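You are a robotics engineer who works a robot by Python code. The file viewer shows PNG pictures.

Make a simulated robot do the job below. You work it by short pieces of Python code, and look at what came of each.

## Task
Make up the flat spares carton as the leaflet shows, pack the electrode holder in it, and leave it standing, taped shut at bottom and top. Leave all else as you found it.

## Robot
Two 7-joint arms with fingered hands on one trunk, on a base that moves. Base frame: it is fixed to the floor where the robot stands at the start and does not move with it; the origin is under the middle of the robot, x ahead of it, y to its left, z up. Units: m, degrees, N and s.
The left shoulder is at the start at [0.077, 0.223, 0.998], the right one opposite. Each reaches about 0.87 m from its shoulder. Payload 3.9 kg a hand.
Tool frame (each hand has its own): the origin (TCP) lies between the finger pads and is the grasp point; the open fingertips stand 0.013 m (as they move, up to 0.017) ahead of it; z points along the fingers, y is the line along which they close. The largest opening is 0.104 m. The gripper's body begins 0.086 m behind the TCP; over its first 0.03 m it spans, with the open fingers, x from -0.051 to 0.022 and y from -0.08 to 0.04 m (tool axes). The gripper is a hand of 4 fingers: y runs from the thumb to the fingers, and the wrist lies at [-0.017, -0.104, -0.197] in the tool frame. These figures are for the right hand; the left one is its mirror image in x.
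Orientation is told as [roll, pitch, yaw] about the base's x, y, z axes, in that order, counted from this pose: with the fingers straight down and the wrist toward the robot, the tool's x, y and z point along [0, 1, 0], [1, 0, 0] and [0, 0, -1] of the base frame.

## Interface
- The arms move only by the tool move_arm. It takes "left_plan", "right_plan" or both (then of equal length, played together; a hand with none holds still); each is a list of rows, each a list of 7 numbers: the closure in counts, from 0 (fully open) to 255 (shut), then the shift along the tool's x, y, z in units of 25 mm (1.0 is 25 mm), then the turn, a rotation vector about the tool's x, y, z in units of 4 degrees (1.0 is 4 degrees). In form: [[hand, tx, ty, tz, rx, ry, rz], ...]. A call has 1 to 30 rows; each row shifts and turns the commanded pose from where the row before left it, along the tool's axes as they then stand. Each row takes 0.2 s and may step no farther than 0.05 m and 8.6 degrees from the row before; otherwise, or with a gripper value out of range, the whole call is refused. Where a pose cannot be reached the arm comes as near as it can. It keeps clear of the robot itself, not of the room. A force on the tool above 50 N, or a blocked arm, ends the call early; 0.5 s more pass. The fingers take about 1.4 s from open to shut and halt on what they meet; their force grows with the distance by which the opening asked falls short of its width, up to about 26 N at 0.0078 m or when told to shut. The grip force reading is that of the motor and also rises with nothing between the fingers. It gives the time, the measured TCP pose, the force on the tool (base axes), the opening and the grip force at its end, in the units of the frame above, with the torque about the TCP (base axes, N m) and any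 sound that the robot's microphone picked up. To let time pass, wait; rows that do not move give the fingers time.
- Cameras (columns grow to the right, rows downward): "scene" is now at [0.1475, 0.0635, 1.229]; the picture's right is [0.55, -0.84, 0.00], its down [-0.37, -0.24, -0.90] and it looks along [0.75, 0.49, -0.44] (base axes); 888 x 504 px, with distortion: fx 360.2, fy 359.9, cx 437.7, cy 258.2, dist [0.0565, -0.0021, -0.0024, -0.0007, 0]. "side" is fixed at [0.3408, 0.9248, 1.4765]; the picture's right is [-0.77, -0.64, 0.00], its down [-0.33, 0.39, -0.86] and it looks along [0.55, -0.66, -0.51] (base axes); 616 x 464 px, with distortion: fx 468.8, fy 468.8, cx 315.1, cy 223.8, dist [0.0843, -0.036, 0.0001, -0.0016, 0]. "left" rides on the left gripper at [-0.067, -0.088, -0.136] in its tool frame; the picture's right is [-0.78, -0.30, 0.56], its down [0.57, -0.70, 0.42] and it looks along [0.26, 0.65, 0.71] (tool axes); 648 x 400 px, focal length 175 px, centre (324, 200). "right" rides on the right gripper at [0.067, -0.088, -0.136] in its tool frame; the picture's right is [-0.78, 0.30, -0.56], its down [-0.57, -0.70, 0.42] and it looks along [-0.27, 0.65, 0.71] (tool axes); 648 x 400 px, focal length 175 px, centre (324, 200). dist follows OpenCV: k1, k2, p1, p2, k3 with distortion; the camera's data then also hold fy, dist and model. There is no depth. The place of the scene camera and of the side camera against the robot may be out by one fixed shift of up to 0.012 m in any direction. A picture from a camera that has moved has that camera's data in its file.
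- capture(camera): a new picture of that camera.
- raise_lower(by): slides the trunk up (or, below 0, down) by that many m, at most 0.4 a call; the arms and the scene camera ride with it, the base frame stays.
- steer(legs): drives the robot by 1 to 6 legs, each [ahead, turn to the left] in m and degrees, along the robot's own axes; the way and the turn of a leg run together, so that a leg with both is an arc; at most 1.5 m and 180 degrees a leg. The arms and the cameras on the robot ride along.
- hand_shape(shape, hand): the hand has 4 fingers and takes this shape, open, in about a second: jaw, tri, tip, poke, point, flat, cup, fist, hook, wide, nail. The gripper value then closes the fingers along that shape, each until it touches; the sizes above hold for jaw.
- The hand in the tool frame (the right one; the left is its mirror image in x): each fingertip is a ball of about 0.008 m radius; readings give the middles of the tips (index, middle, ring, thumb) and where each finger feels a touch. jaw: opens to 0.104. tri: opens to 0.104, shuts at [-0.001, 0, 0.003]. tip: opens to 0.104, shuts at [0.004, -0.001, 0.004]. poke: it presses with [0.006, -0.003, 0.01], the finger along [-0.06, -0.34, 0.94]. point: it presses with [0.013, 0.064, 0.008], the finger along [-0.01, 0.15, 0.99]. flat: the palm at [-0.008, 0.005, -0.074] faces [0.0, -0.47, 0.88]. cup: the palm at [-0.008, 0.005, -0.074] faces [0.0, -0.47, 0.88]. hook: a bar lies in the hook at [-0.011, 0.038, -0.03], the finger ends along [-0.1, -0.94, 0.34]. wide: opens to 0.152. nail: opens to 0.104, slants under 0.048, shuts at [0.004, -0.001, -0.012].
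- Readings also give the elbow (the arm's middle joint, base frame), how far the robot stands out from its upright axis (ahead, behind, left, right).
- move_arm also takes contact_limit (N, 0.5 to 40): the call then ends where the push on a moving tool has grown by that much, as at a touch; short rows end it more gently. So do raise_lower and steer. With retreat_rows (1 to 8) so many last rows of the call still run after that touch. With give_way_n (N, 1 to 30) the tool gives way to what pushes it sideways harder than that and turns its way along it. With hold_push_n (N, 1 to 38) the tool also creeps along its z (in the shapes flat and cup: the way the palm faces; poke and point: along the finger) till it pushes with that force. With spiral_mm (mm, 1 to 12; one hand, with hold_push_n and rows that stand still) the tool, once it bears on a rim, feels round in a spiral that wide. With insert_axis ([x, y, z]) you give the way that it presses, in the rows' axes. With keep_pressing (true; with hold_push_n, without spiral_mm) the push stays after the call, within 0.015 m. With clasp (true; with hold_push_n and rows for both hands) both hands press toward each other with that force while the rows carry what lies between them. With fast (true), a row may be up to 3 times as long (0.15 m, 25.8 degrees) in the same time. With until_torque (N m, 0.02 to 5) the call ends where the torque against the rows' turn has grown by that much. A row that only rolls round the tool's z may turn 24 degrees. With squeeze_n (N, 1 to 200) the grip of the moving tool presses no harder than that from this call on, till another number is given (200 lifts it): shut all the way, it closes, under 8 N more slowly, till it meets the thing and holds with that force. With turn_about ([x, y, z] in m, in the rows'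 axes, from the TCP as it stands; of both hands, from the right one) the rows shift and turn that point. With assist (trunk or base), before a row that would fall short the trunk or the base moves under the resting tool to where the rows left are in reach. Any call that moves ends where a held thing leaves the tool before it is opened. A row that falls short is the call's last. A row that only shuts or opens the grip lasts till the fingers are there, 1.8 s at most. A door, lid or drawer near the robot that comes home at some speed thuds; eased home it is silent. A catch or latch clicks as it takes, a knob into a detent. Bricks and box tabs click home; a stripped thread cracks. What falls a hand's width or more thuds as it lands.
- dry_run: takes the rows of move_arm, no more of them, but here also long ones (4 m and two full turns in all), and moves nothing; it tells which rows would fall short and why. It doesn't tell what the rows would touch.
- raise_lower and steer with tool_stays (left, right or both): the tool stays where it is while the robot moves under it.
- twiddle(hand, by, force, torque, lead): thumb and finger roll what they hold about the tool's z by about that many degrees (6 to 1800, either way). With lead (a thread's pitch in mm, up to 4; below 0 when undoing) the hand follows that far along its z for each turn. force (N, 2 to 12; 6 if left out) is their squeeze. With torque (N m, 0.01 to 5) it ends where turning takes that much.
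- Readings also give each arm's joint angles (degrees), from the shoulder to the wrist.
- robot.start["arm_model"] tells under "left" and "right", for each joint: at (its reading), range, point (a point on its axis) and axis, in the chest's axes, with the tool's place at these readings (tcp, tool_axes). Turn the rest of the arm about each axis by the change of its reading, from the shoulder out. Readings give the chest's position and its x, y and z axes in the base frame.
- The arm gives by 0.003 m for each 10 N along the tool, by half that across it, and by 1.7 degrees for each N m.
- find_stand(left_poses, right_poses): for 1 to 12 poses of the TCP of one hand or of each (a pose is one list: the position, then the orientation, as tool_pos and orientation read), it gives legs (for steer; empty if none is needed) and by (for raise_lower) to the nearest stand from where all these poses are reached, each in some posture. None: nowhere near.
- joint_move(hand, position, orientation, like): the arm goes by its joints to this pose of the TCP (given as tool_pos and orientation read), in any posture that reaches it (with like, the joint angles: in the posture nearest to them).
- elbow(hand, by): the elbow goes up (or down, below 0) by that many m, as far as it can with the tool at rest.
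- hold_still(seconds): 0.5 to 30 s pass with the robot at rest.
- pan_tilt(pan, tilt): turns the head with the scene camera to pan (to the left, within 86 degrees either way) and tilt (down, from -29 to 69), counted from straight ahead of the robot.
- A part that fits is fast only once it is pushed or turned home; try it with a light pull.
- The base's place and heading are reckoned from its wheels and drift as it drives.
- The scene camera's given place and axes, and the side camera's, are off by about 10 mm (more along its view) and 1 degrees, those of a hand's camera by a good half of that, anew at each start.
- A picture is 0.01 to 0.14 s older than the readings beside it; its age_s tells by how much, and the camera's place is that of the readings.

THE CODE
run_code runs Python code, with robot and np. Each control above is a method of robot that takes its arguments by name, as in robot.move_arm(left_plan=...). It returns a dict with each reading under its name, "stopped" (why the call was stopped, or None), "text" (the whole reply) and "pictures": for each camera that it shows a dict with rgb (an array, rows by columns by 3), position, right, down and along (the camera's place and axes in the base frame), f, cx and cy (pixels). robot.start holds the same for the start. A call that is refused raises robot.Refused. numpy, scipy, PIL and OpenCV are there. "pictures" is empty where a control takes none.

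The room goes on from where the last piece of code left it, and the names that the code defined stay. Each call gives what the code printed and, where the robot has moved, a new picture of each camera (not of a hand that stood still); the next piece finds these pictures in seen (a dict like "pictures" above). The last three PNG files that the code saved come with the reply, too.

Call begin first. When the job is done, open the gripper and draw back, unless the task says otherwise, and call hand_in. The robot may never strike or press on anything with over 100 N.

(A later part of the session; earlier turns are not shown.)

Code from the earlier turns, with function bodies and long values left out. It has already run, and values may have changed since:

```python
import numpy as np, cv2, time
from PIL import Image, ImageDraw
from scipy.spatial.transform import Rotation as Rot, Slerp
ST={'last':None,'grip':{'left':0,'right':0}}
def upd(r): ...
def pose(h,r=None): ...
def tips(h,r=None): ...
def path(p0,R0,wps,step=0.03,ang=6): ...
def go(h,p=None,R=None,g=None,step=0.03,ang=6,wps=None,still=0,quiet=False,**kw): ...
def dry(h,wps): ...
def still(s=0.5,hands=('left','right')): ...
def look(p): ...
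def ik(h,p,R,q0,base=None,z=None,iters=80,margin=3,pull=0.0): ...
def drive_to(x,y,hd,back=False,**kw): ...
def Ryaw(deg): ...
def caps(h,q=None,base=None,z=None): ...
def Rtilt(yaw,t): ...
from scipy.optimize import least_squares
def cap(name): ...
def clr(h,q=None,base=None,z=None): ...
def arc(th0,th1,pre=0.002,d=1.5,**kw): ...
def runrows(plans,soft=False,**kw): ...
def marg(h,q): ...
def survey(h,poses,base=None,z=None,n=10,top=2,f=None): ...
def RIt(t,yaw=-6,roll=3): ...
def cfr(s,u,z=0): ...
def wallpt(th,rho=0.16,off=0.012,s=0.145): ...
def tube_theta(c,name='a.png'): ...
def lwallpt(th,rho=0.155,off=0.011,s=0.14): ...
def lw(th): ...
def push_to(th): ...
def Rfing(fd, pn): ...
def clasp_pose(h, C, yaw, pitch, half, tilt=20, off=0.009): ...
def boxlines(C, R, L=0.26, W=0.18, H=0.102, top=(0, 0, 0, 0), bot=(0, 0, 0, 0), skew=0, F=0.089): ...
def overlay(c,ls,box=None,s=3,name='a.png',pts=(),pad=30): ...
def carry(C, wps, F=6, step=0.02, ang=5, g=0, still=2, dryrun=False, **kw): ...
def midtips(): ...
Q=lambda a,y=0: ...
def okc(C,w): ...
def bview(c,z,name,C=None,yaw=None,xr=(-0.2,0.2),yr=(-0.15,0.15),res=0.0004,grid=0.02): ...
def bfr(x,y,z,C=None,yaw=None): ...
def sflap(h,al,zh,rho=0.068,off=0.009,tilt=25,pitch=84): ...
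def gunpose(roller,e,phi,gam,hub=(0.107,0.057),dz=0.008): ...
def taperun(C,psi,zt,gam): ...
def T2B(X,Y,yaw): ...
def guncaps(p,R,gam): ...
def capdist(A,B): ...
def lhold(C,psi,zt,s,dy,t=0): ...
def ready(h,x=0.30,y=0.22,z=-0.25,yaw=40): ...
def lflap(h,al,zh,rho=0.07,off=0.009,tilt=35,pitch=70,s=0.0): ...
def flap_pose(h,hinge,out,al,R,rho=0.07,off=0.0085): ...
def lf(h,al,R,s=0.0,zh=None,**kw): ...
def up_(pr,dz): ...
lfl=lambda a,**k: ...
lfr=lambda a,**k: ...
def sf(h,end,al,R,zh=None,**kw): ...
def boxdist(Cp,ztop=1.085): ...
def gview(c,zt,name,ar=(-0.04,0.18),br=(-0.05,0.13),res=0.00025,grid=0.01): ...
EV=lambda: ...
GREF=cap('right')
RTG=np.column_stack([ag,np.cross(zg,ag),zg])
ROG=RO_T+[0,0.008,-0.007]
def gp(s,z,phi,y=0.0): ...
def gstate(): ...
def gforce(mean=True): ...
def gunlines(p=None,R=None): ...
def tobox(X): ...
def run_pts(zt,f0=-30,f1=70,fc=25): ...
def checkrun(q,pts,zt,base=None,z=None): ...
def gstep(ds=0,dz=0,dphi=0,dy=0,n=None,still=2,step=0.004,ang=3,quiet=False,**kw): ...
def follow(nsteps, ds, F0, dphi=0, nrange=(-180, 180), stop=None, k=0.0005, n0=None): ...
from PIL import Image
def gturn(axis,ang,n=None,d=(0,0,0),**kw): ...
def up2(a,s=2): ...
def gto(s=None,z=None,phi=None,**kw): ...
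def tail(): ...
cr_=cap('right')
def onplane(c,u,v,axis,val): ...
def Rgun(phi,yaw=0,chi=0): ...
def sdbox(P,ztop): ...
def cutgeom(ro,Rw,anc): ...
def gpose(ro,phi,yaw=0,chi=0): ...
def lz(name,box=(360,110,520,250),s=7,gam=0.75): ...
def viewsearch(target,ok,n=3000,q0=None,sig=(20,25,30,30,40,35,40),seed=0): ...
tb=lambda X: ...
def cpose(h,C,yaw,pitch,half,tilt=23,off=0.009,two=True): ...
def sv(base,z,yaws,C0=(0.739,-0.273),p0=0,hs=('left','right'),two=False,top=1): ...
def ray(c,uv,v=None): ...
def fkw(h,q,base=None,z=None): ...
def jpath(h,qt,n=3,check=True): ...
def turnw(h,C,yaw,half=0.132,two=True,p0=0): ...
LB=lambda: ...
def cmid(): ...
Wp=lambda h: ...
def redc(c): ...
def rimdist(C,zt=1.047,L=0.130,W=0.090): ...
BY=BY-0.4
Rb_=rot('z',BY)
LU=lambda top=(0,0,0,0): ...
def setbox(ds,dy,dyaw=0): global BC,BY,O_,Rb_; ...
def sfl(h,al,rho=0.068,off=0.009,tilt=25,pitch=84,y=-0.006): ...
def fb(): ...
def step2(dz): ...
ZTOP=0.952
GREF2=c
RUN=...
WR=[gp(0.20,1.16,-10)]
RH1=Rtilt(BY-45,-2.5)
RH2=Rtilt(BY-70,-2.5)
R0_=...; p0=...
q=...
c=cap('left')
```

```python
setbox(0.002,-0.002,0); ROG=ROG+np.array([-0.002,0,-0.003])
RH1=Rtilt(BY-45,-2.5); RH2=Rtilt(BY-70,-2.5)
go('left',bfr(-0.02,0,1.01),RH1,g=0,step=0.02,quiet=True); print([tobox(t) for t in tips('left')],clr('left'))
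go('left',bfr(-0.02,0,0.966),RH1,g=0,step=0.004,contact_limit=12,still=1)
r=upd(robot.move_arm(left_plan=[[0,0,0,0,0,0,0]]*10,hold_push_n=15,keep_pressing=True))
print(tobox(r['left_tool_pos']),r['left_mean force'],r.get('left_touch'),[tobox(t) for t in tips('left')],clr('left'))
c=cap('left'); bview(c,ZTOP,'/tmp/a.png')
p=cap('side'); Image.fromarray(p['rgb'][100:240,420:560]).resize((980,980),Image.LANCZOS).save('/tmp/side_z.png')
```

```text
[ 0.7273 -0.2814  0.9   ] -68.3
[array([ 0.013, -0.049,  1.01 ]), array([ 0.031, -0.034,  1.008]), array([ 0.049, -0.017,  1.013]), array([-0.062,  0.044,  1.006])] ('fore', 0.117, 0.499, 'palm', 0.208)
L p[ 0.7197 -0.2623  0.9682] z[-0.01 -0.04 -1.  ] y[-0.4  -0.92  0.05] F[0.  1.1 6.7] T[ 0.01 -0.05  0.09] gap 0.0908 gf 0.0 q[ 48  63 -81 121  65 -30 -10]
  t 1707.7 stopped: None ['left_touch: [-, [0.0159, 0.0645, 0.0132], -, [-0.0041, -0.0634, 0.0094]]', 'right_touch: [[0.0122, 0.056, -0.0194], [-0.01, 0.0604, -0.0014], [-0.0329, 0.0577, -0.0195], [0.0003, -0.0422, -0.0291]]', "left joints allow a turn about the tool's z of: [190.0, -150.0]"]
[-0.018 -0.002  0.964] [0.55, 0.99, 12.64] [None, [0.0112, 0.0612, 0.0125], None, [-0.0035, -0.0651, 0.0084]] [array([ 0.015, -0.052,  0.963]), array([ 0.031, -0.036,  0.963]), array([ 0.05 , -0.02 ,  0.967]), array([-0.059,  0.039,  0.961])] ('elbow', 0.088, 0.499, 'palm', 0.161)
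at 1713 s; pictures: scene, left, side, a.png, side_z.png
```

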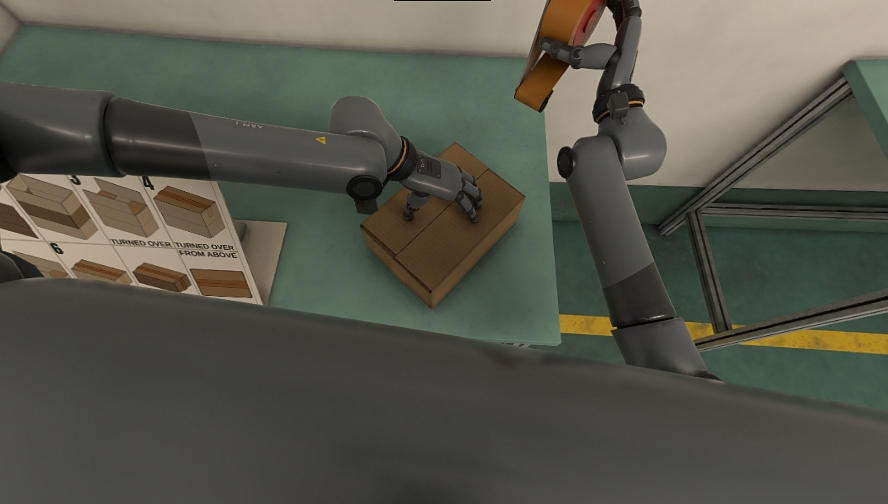

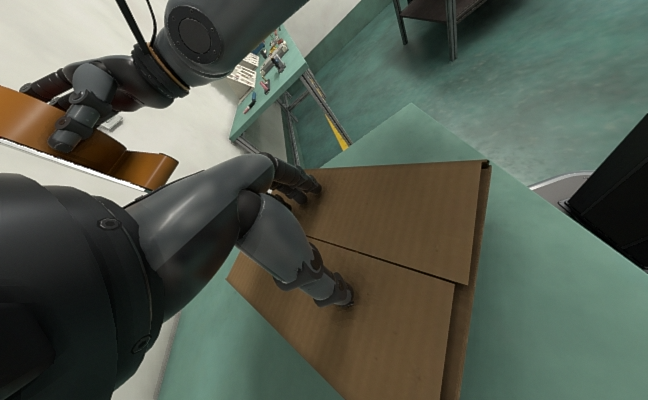

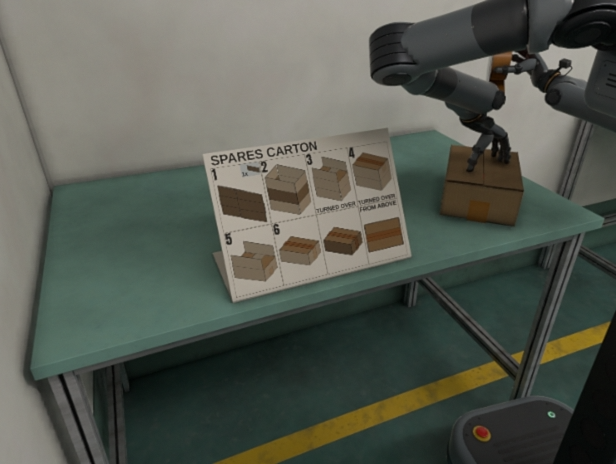

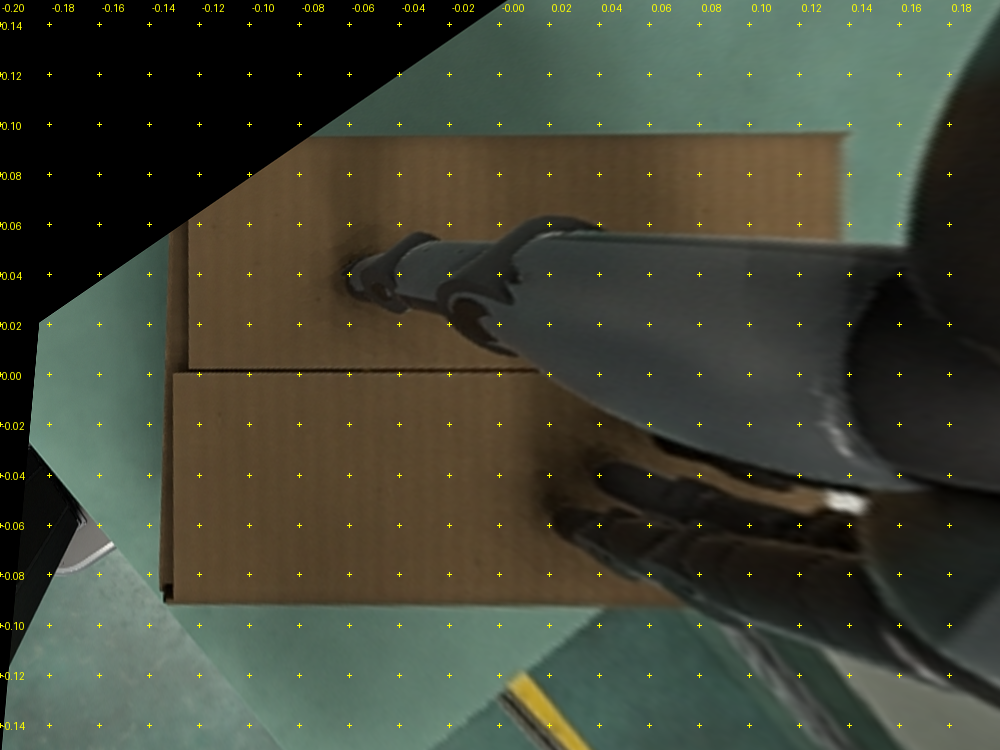

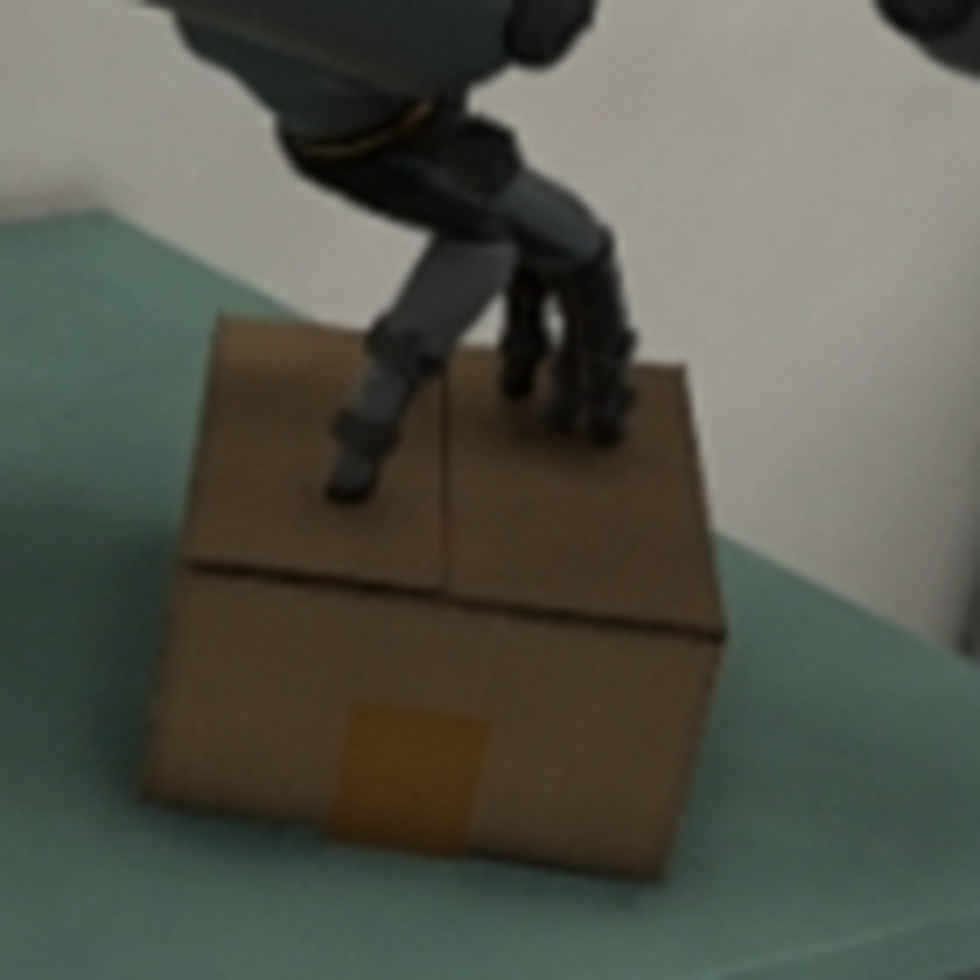

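```python
def chk():
    C=caps('right'); print(np.round(ST['last']['right_joint angles']),boxdist(C,ZTOP),clr('right')[3:],tobox(C['fore'][1]),capdist(caps('left'),guncaps(*pose('right'),55)),capdist(caps('left'),C),ST['last']['right_finger_gap'],{k:float(v) for k,v in gstate().items()})
go('right',*gp(0.20,ZTOP+0.03,-30),g=255,step=0.02,ang=4,quiet=True,still=1); chk()
go('right',*gp(0.19,ZTOP-0.02,-30),g=255,step=0.012,quiet=True,still=1); chk()
go('right',*gp(0.18,ZTOP-0.062,-30),g=255,step=0.008,quiet=True,still=2,contact_limit=5); chk(); print(gforce(),ST['last']['stopped'])
overlay(cap('scene'),gunlines(),s=5,name='/tmp/a.png')
```

```text
[ 14.  10. -19.  74.  27.  10.  73.] (0.06, 'wrist') ('wrist', 0.135) [ 0.141 -0.149  1.039] (0.129, 'palm', 'nose') (0.105, 'palm', 'fore') 0.1018 {'s': 0.2003, 'y': 0.0022, 'z': 0.9832, 'phi': -29.8}
[ 16.  11. -25.  63.  30.  21.  74.] (0.023, 'wrist') ('wrist', 0.081) [ 0.131 -0.152  0.985] (0.144, 'palm', 'nose') (0.111, 'palm', 'fore') 0.1027 {'s': 0.1918, 'y': 0.0, 'z': 0.9312, 'phi': -30.1}
[ 18.   9. -29.  52.  31.  28.  75.] (0.015, 'fore') ('wrist', 0.04) [ 0.118 -0.152  0.944] (0.162, 'palm', 'nose') (0.122, 'palm', 'fore') 0.1027 {'s': 0.1781, 'y': -0.0018, 'z': 0.888, 'phi': -30.2}
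[-0.3  0.  -0. ] None
at 1724 s; pictures: scene, right, side, a.png
```

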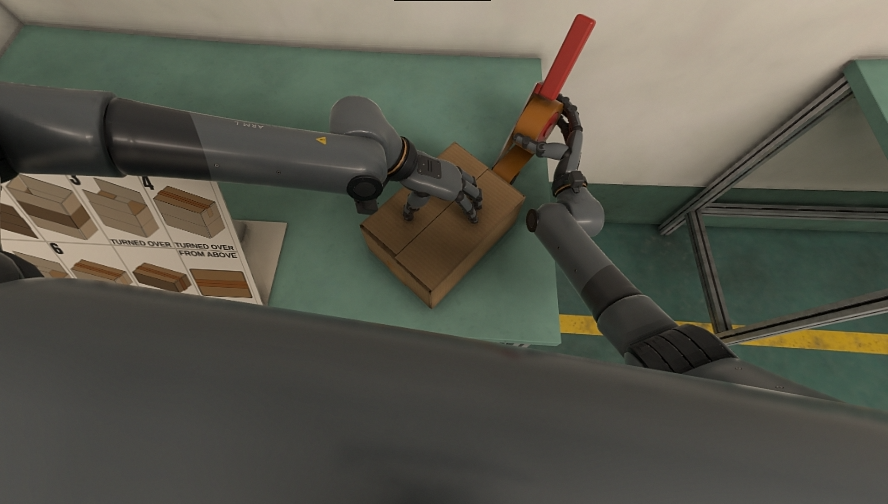

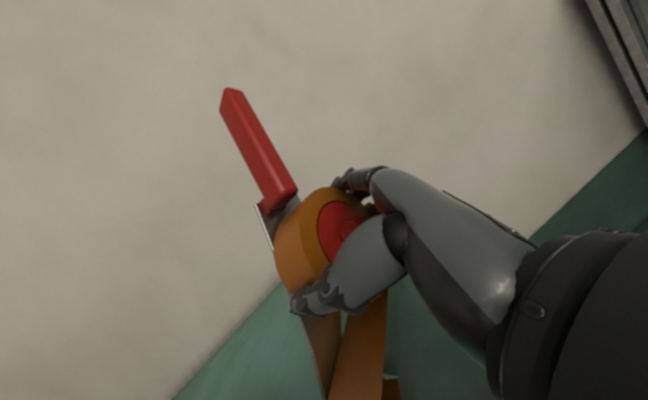

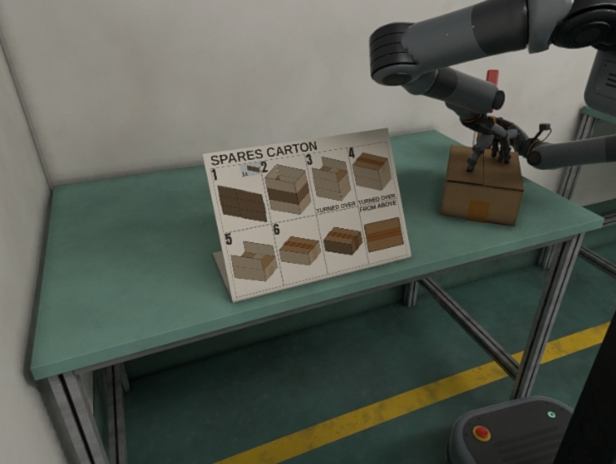

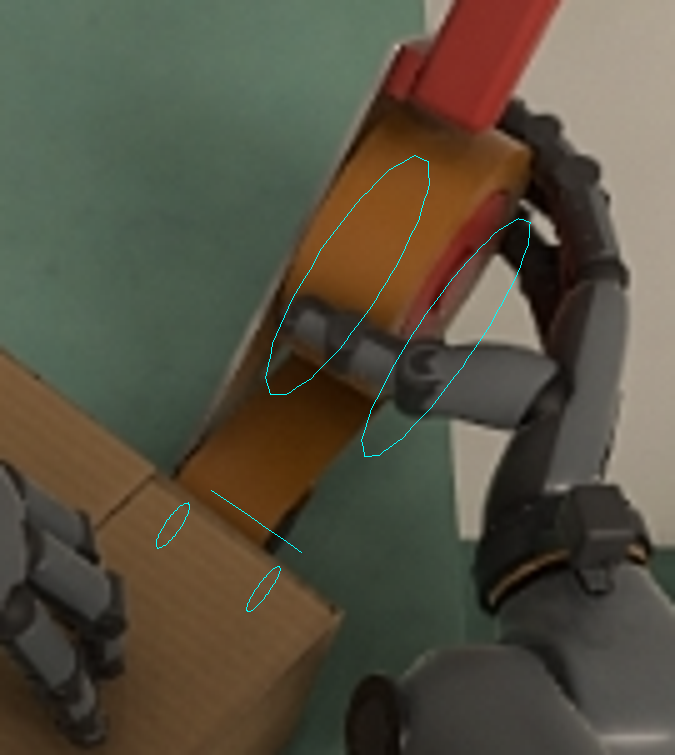

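```python
cn=cap('right')
def crops(c):
    g=lambda a:np.clip(255*(a/255.)**0.65,0,255).astype(np.uint8)
    out=[]
    for (x,y) in ((212,68),(248,178),(305,200),(368,362)):
        im=Image.fromarray(g(c['rgb'][y:y+38,x:x+52])).resize((52*7,38*7),Image.BICUBIC); d=ImageDraw.Draw(im)
        for u in range((x//10+1)*10,x+52,10):
            for v in range((y//10+1)*10,y+38,10): d.ellipse(((u-x+.5)*7-1,(v-y+.5)*7-1,(u-x+.5)*7+1,(v-y+.5)*7+1),fill=(0,255,255))
        d.text((2,2),str((x,y)),fill=(255,255,0)); out.append(np.array(im))
    return np.hstack(out)
Image.fromarray(np.vstack([crops(GREF),crops(cr_),crops(GREF2),crops(cn)])).save('/tmp/a.png')
```

```text
at 1726 s; pictures: a.png
```

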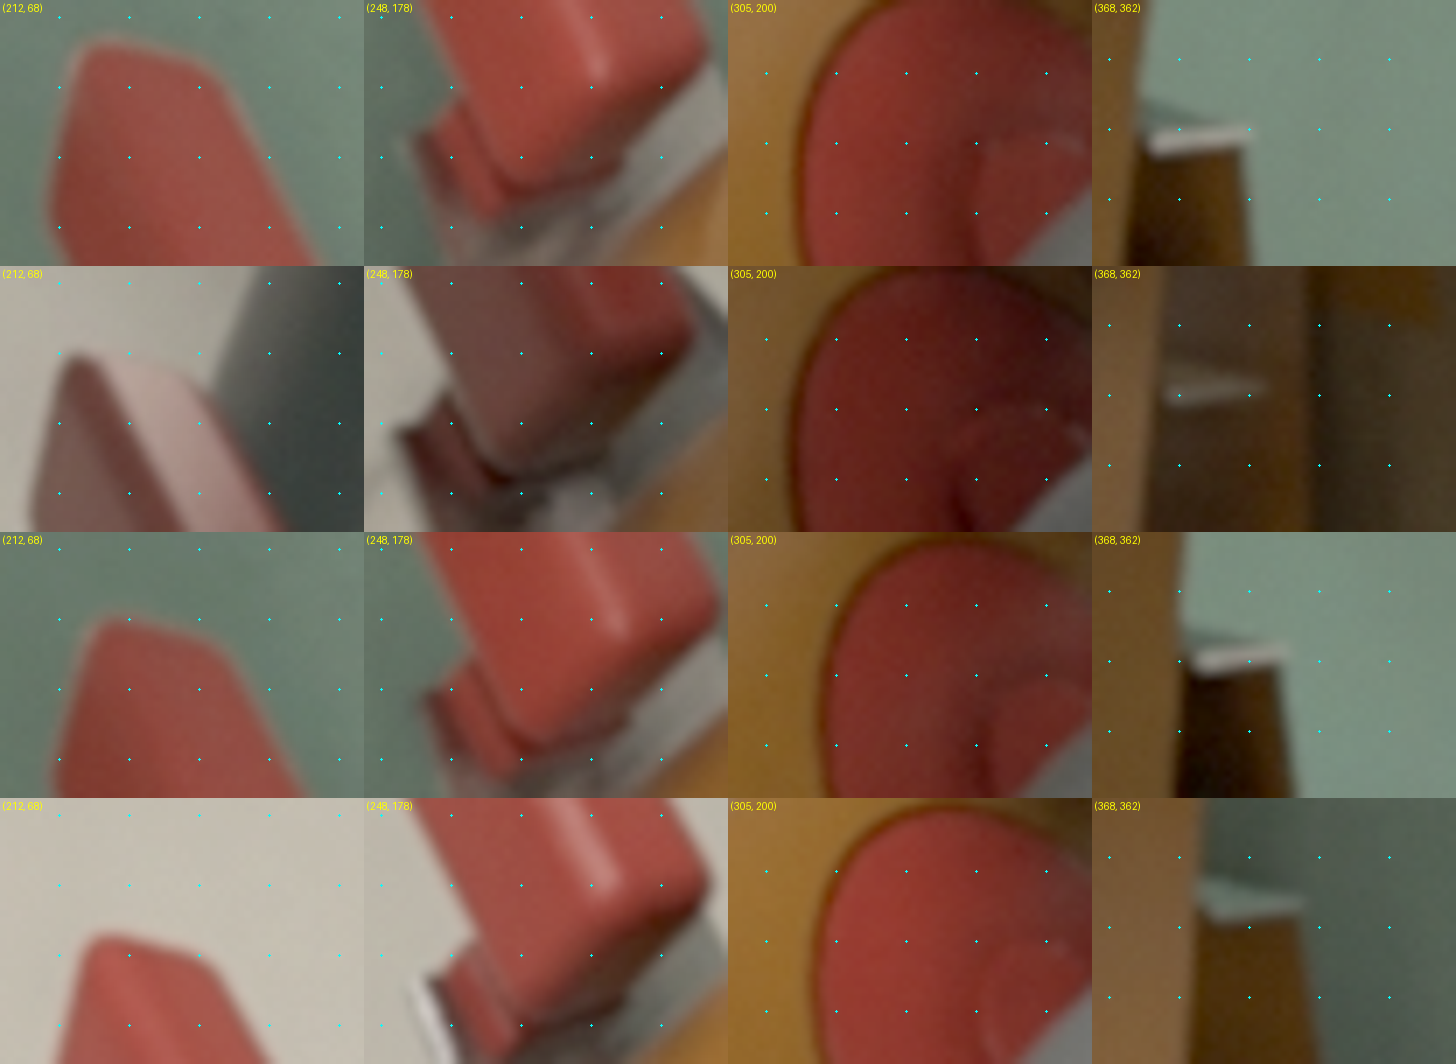

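```python
CPR=np.array([0.067,-0.088,-0.136]); CRR=np.array([[-0.78,0.30,-0.56],[-0.57,-0.70,0.42],[-0.27,0.65,0.71]])
ROG0=np.array([-0.06,-0.1021,-0.007]); RTG0=RTG.copy()
def pr_(X): v=CRR@(X-CPR); return np.array([324+175*v[0]/v[2],200+175*v[1]/v[2]])
PTS=np.array([(0.29,0.018,-0.018),(0.165,0.04,-0.018),(0.172,0.008,0.027),(0.115,0.022,-0.026),(0.012,0.025,-0.025)])
X0=ROG0+PTS@RTG0.T; print([pr_(x).round(0) for x in X0])
obs={'GREF':[(100,40),(344,48),(49,143),(69,170),(161,133)],'cr':[(80,88),(331,69),(33,169),(62,178),(173,121)],'GREF2':[(108,86),(357,73),(61,168),(93,190),(195,120)],'now':[(103,137),(348,87),(58,180),(87,192),(210,105)]}
hubT=ROG0+RTG0@[0.107,0.057,0]
def fit(a,b):
    d=(np.array(obs[b],float)-obs[a])/7; w=np.ones((5,2)); w[3,1]=0.3
    def res(x):
        Rr=Rot.from_rotvec(RTG0@x[:3]).as_matrix(); X=hubT+(X0-hubT)@Rr.T+x[3:]
        return np.r_[((np.array([pr_(p) for p in X])-np.array([pr_(p) for p in X0])-d)*w).ravel(),x[:3]*5,x[3:]*100]
    s_=least_squares(res,np.zeros(6)); x=s_.x; Rr=Rot.from_rotvec(RTG0@x[:3]).as_matrix()
    print(a,'->',b,'rot about a,b,z (deg)',np.degrees(x[:3]).round(1),'hub shift',x[3:].round(4),'roller shift',(hubT+Rr@(ROG0-hubT)+x[3:]-ROG0).round(4),'res',np.abs(s_.fun[:10]).max().round(1)); return Rr,x[3:]
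for a,b in (('GREF','cr'),('GREF','GREF2'),('GREF','now'),('cr','now')): fit(a,b)
```

```text
[array([224.,  69.]), array([303., 176.]), array([252., 199.]), array([320., 227.]), array([394., 360.])]
GREF -> cr rot about a,b,z (deg) [ 2.2 -1.6 -0.6] hub shift [-0.0004 -0.0008  0.0034] roller shift [-0.0016  0.0001 -0.0017] res 0.4
GREF -> GREF2 rot about a,b,z (deg) [ 1.8 -1.  -0.7] hub shift [-0.0035  0.0004  0.0023] roller shift [-0.0048  0.0013 -0.0013] res 0.3
GREF -> now rot about a,b,z (deg) [ 2.8 -3.  -0.6] hub shift [-0.004   0.0007  0.0043] roller shift [-0.0051  0.002  -0.004 ] res 0.9
cr -> now rot about a,b,z (deg) [ 0.5 -1.3 -0. ] hub shift [-0.0035  0.0016  0.0009] roller shift [-0.0036  0.0018 -0.0021] res 0.9
at 1726 s; pictures: none, as the robot has not moved
```

```python
Rr_,dh=fit('cr','now'); RTG=Rr_@RTG0; ROG=hubT+Rr_@(ROG0-hubT)+dh; print(ROG)
go('right',*gp(0.165,ZTOP-0.062,-30),g=255,step=0.004,ang=1,quiet=True,still=2,contact_limit=5); chk()
r=gstep(ds=-0.028,step=0.002,contact_limit=4.5,still=0); r=gstep(still=3)
for i in range(4):
    if gforce()[0]>4.5: break
    gstep(ds=-0.0015)
chk(); print((Rb_.T@np.array(ST['last']['right_torque'])).round(2))
```

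```text
cr -> now rot about a,b,z (deg) [ 0.5 -1.3 -0. ] hub shift [-0.0035  0.0016  0.0009] roller shift [-0.0036  0.0018 -0.0021] res 0.9
[-0.0636 -0.1003 -0.0091]
[ 14.   8. -26.  57.  30.  28.  72.] (0.014, 'fore') ('wrist', 0.036) [ 0.099 -0.151  0.946] (0.15, 'palm', 'nose') (0.11, 'palm', 'fore') 0.1021 {'s': 0.1661, 'y': 0.0011, 'z': 0.8894, 'phi': -30.1}
t 1734.0 s 0.1411 y 0.0023 z 0.8916 phi -29.4 F [ 0.  -0.2 -0.4] T -0.16 L [-0.1  0.6 14.4] ['heard: rip'] stopped in row 14 (right hand): the force on the tool changed by as much as was asked; the commanded pose now lies on the row's line, as far along as the tool got
t 1735.7 s 0.1414 y 0.0005 z 0.8897 phi -29.8 F [ 3.1 -0.4  0.3] T -0.19 L [-0.5  0.2 15.1] [] 
t 1737.2 s 0.1411 y 0.0001 z 0.8895 phi -29.6 F [4.9 0.2 0.8] T -0.28 L [-1.   0.2 15.1] [] 
[ 10.   6. -26.  62.  29.  27.  70.] (0.008, 'hand') ('wrist', 0.035) [ 0.075 -0.151  0.949] (0.134, 'palm', 'nose') (0.099, 'palm', 'fore') 0.1022 {'s': 0.1411, 'y': 0.0001, 'z': 0.8895, 'phi': -29.6}
[-0.03 -0.28  0.  ]
at 1738 s; pictures: scene, right, side
```

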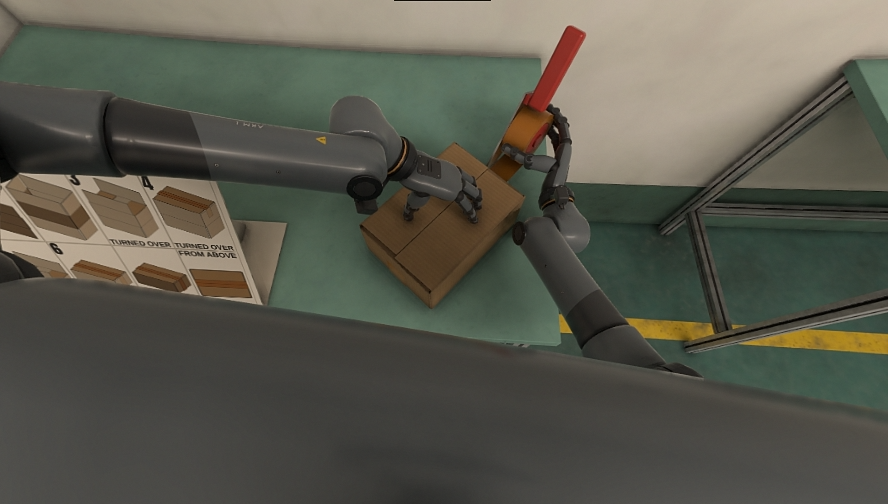

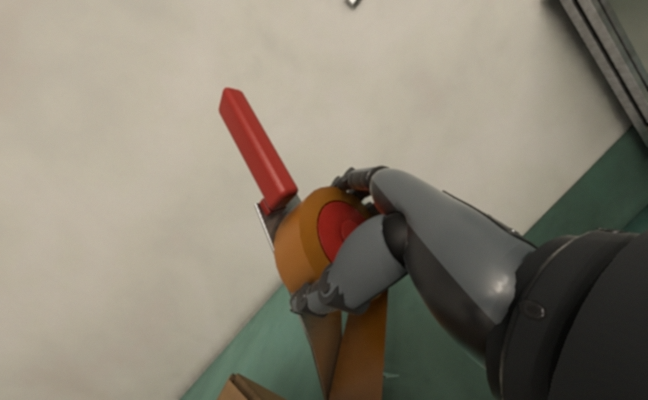

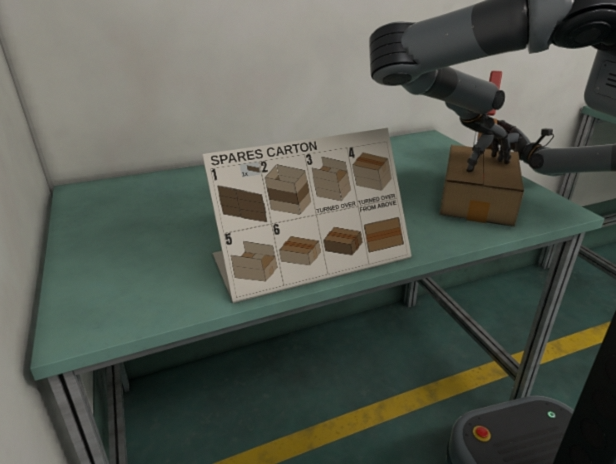

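```python
follow(8,0.0075,5.5,dphi=1.2,nrange=(0,0),n0=0,stop=lambda g:g['z']>ZTOP-0.011)
chk()
follow(12,0.0033,5.5,dphi=2.2,nrange=(0,90),n0=0,stop=lambda g:g['s']<0.121)
chk()
```

```text
t 1740.9 s 0.1417 y 0.0017 z 0.8975 phi -28.4 F [ 3.5 -0.5 -0.3] T -0.26 L [-1.   0.8 14.9] ['heard: rip'] 
t 1742.7 s 0.1399 y 0.0009 z 0.9035 phi -26.8 F [4.9 0.5 0.2] T -0.38 L [-1.  -0.1 15.2] [] 
t 1744.3 s 0.1407 y 0.0010 z 0.9124 phi -25.7 F [ 5.5 -0.5  0.1] T -0.43 L [-1.6  0.1 15.9] ['heard: snap, rip'] 
t 1746.0 s 0.1395 y -0.0008 z 0.9201 phi -24.8 F [ 5.1 -0.3 -0.2] T -0.39 L [-1.5  0.6 16. ] ['heard: rip'] 
t 1747.7 s 0.1401 y -0.0012 z 0.9278 phi -23.2 F [ 4.7 -0.  -0.1] T -0.43 L [-1.5  0.3 15.6] [] 
t 1749.4 s 0.1404 y 0.0003 z 0.9348 phi -22.3 F [ 4.3 -0.1  0.2] T -0.38 L [-1.4 -0.  15.7] [] 
t 1751.0 s 0.1410 y -0.0005 z 0.9422 phi -20.8 F [ 5.  -0.3 -0.5] T -0.45 L [-1.1 -0.3 15.8] ['heard: rip'] 
[  4.   6. -23.  77.  24.  22.  63.] (0.019, 'hand') ('wrist', 0.084) [ 0.066 -0.154  0.997] (0.097, 'palm', 'nose') (0.076, 'palm', 'fore') 0.1023 {'s': 0.141, 'y': -0.0005, 'z': 0.9422, 'phi': -20.8}
t 1752.5 s 0.1403 y 0.0010 z 0.9454 phi -18.8 F [ 5.1  0.2 -0.3] T -0.45 L [-1.3  0.2 15.5] [] 
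t 1754.0 s 0.1402 y 0.0006 z 0.9487 phi -16.2 F [ 5.5 -0.1 -0.3] T -0.54 L [-1.9  0.4 16.2] [] 
t 1755.5 s 0.1404 y 0.0002 z 0.9513 phi -14.2 F [ 4.8 -0.7  0. ] T -0.52 L [-0.9  0.1 14. ] [] 
t 1757.0 s 0.1395 y -0.0003 z 0.9550 phi -12.2 F [ 4.5 -0.2  0. ] T -0.45 L [-0.8 -0.4 15.1] [] 
t 1758.5 s 0.1374 y 0.0020 z 0.9607 phi -10.3 F [ 3.1 -0.8  2.8] T -0.10 L [ 0.2 -0.1 14.9] ['heard: rip'] 
t 1760.0 s 0.1347 y 0.0013 z 0.9613 phi -8.0 F [3.1 0.2 2.8] T -0.15 L [-0.4  0.3 14.5] [] 
t 1761.5 s 0.1338 y 0.0005 z 0.9634 phi -5.7 F [ 4.5 -0.6  2.8] T -0.29 L [-0.7  0.2 14.6] [] 
t 1762.9 s 0.1293 y -0.0001 z 0.9676 phi -4.1 F [1.4 0.  3.1] T 0.10 L [-0.   0.6 14.5] [] 
t 1764.4 s 0.1257 y 0.0003 z 0.9679 phi -2.5 F [0.6 0.1 5.2] T 0.21 L [ 1.  -0.6 13.9] [] 
t 1766.0 s 0.1214 y -0.0005 z 0.9685 phi 0.1 F [0.8 0.1 6.2] T 0.16 L [-0.5  0.  15. ] [] 
t 1767.5 s 0.1185 y -0.0007 z 0.9687 phi 2.0 F [ 0.3 -0.1  5.1] T 0.18 L [-0.7  0.5 15.1] [] 
[ -1.   7. -28.  84.  14.  34.  52.] (0.038, 'fore') ('wrist', 0.097) [ 0.027 -0.159  1.002] (0.061, 'palm', 'nose') (0.063, 'palm', 'cam') 0.1036 {'s': 0.1185, 'y': -0.0007, 'z': 0.9687, 'phi': 2.0}
at 1768 s; pictures: scene, right, side
```

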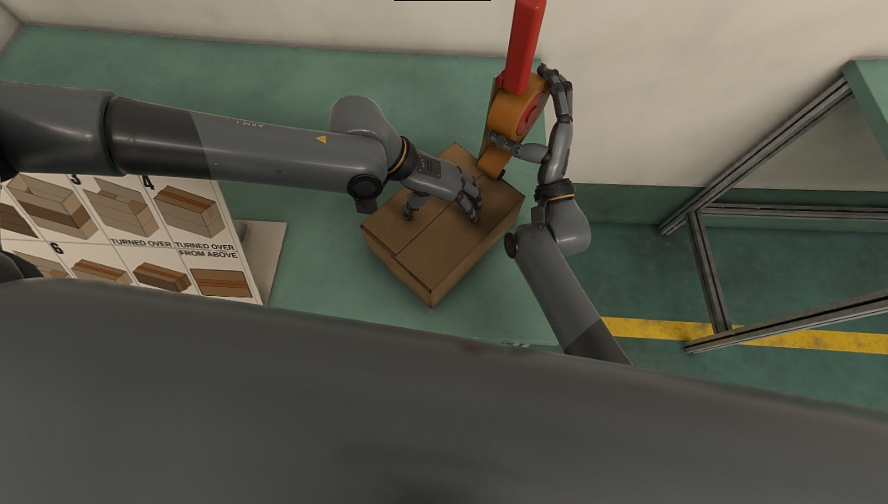

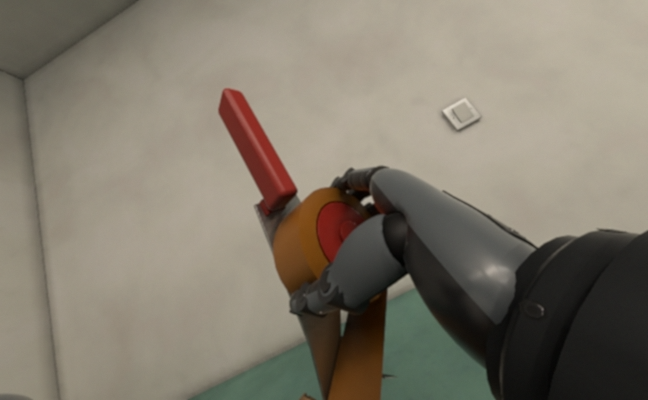

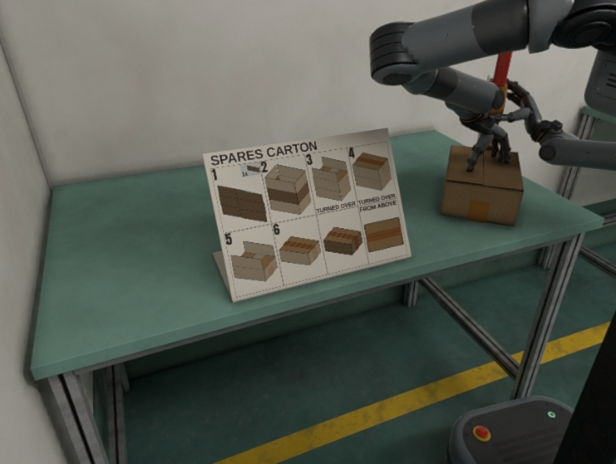

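```python
import inspect
from PIL import Image
chk(); print(gforce())
c=cap('right'); Image.fromarray(c['rgb']).resize((1296,800),Image.LANCZOS).save('a.png')
c=cap('left'); Image.fromarray(c['rgb']).resize((1296,800),Image.LANCZOS).save('b.png')
c=cap('scene'); Image.fromarray(c['rgb']).resize((1776,1008),Image.LANCZOS).save('c.png')
```

```text
[ -1.   7. -28.  84.  14.  34.  52.] (0.038, 'fore') ('wrist', 0.097) [ 0.027 -0.159  1.002] (0.061, 'palm', 'nose') (0.063, 'palm', 'cam') 0.1036 {'s': 0.1185, 'y': -0.0007, 'z': 0.9687, 'phi': 2.0}
[ 0.3 -0.1  5.1]
at 1772 s; pictures: a.png, b.png, c.png
```

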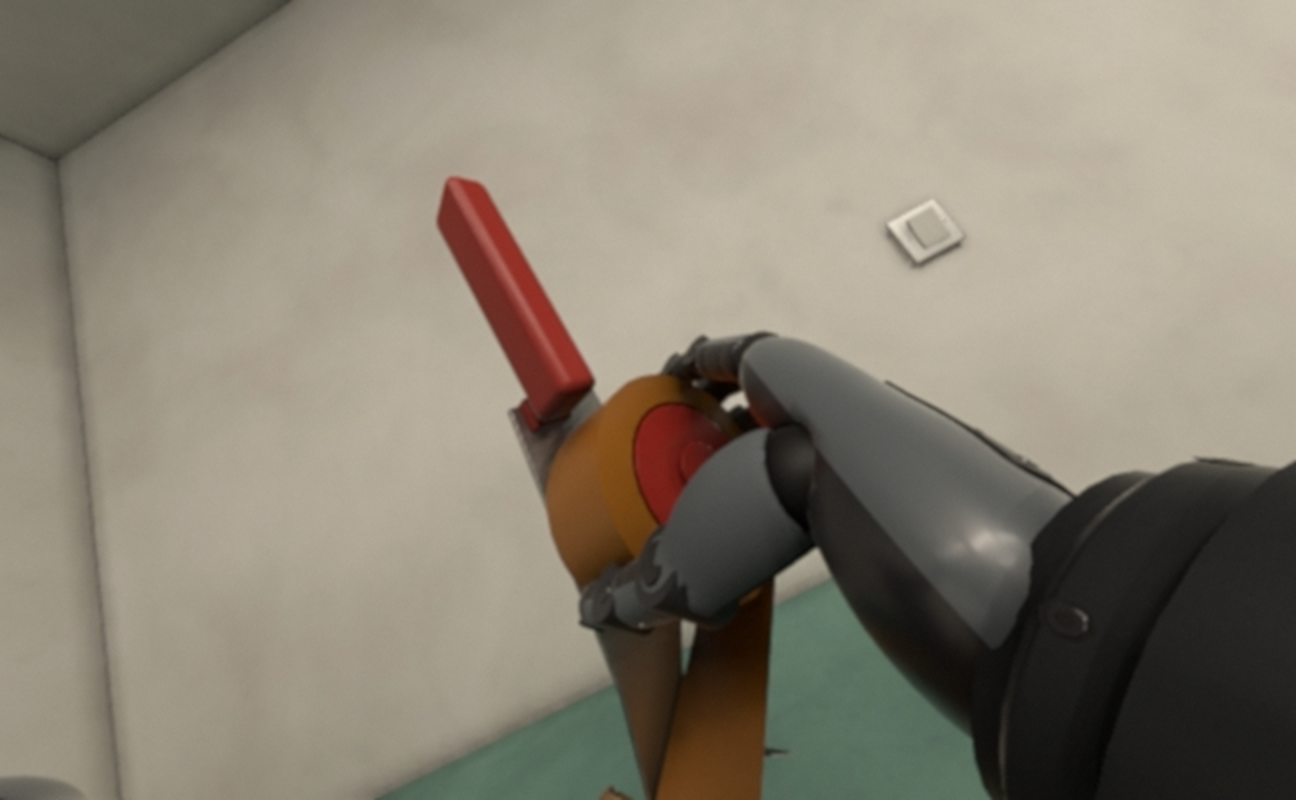

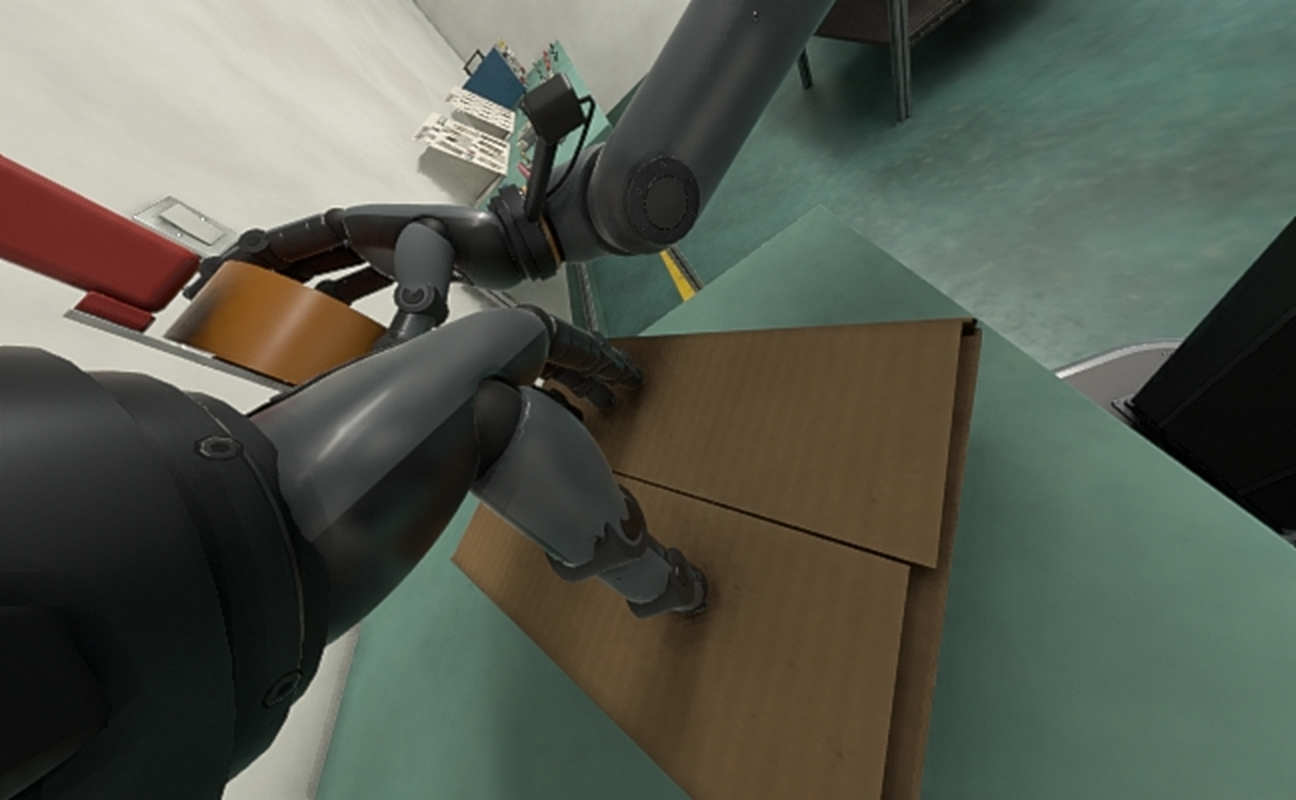

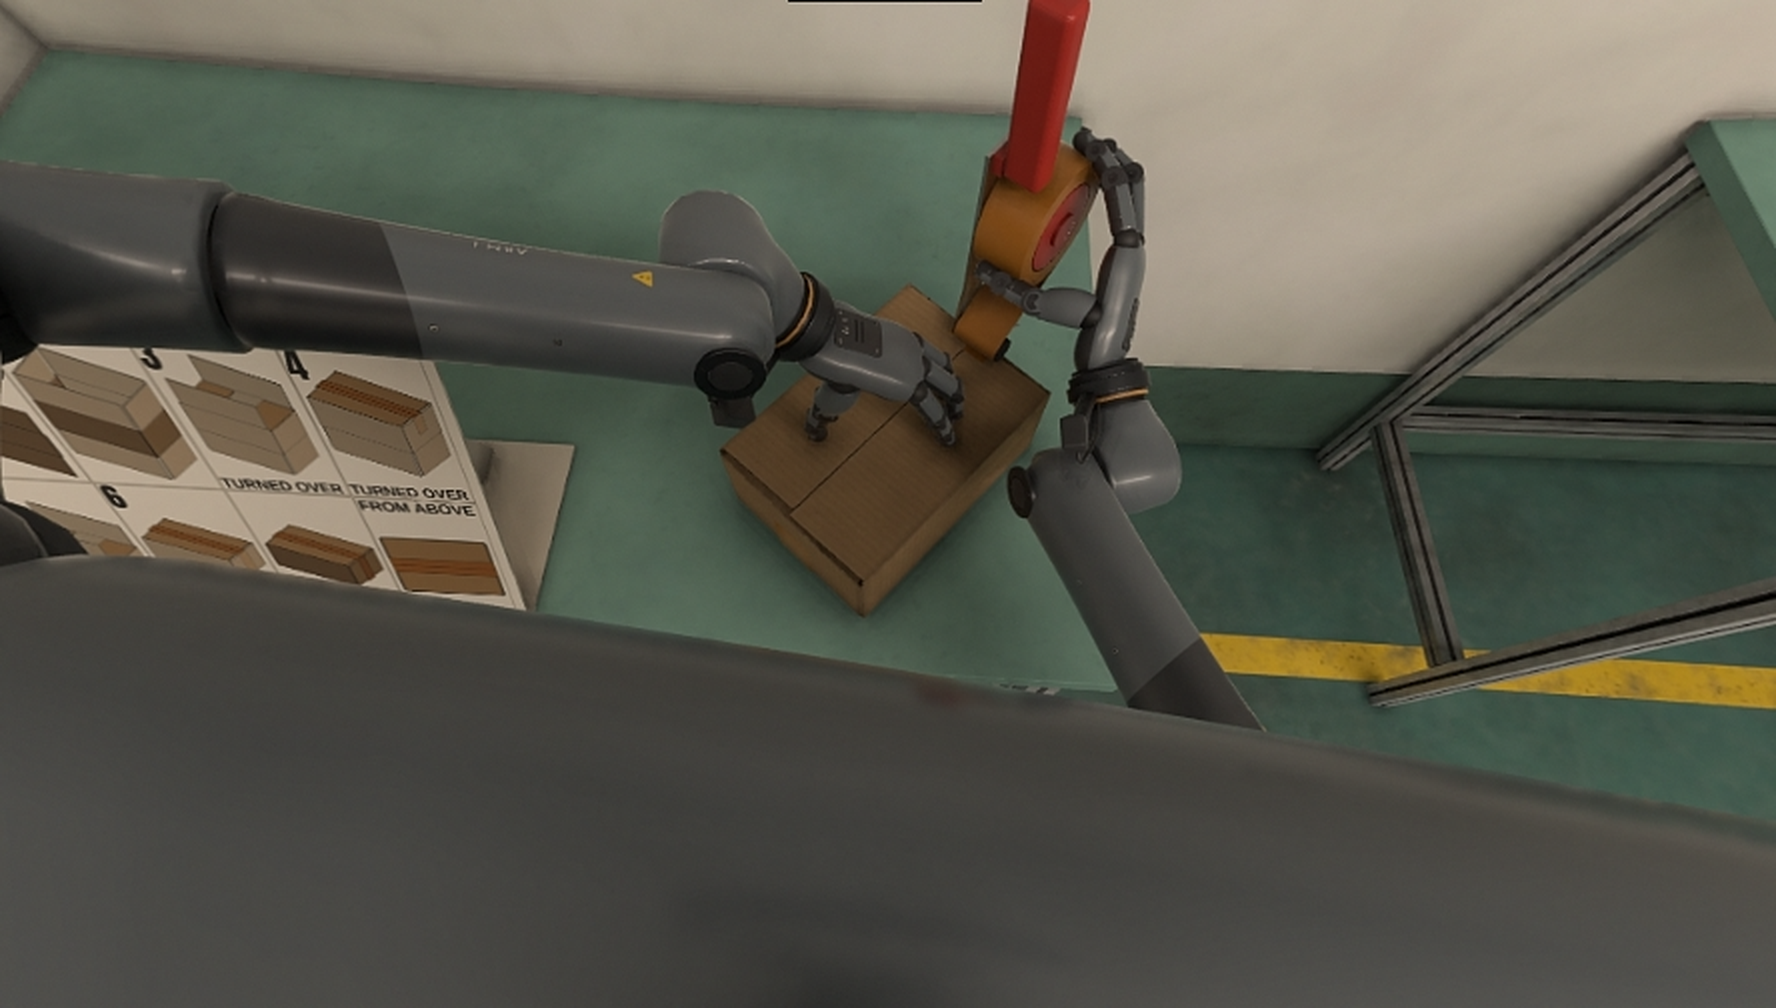

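```python
follow(1,0.004,8.5,dphi=0.8,nrange=(90,90))
follow(2,0.011,8.5,dphi=2.2,nrange=(90,90))
chk()
c=cap('scene'); Image.fromarray(c['rgb'][80:330,330:600]).resize((1350,1250),Image.LANCZOS).save('c.png')
```

```text
t 1775.3 s 0.1130 y -0.0016 z 0.9681 phi 3.0 F [0.9 0.  6.7] T 0.17 L [-0.3 -0.2 14.2] [] 
t 1777.2 s 0.1021 y 0.0001 z 0.9686 phi 5.4 F [1.  0.2 8.6] T 0.12 L [ 0.1  0.3 13.9] ['heard: rip'] 
t 1779.0 s 0.0923 y 0.0014 z 0.9675 phi 7.5 F [ 0.3 -0.3  7.4] T 0.17 L [-0.6 -0.2 16. ] [] 
[ -4.   6. -30.  86.  11.  38.  48.] (0.036, 'wrist') ('wrist', 0.093) [-0.003 -0.159  0.996] (0.024, 'palm', 'roll') (0.054, 'palm', 'cam') 0.104 {'s': 0.0923, 'y': 0.0014, 'z': 0.9675, 'phi': 7.5}
at 1780 s; pictures: scene, right, side, c.png
```

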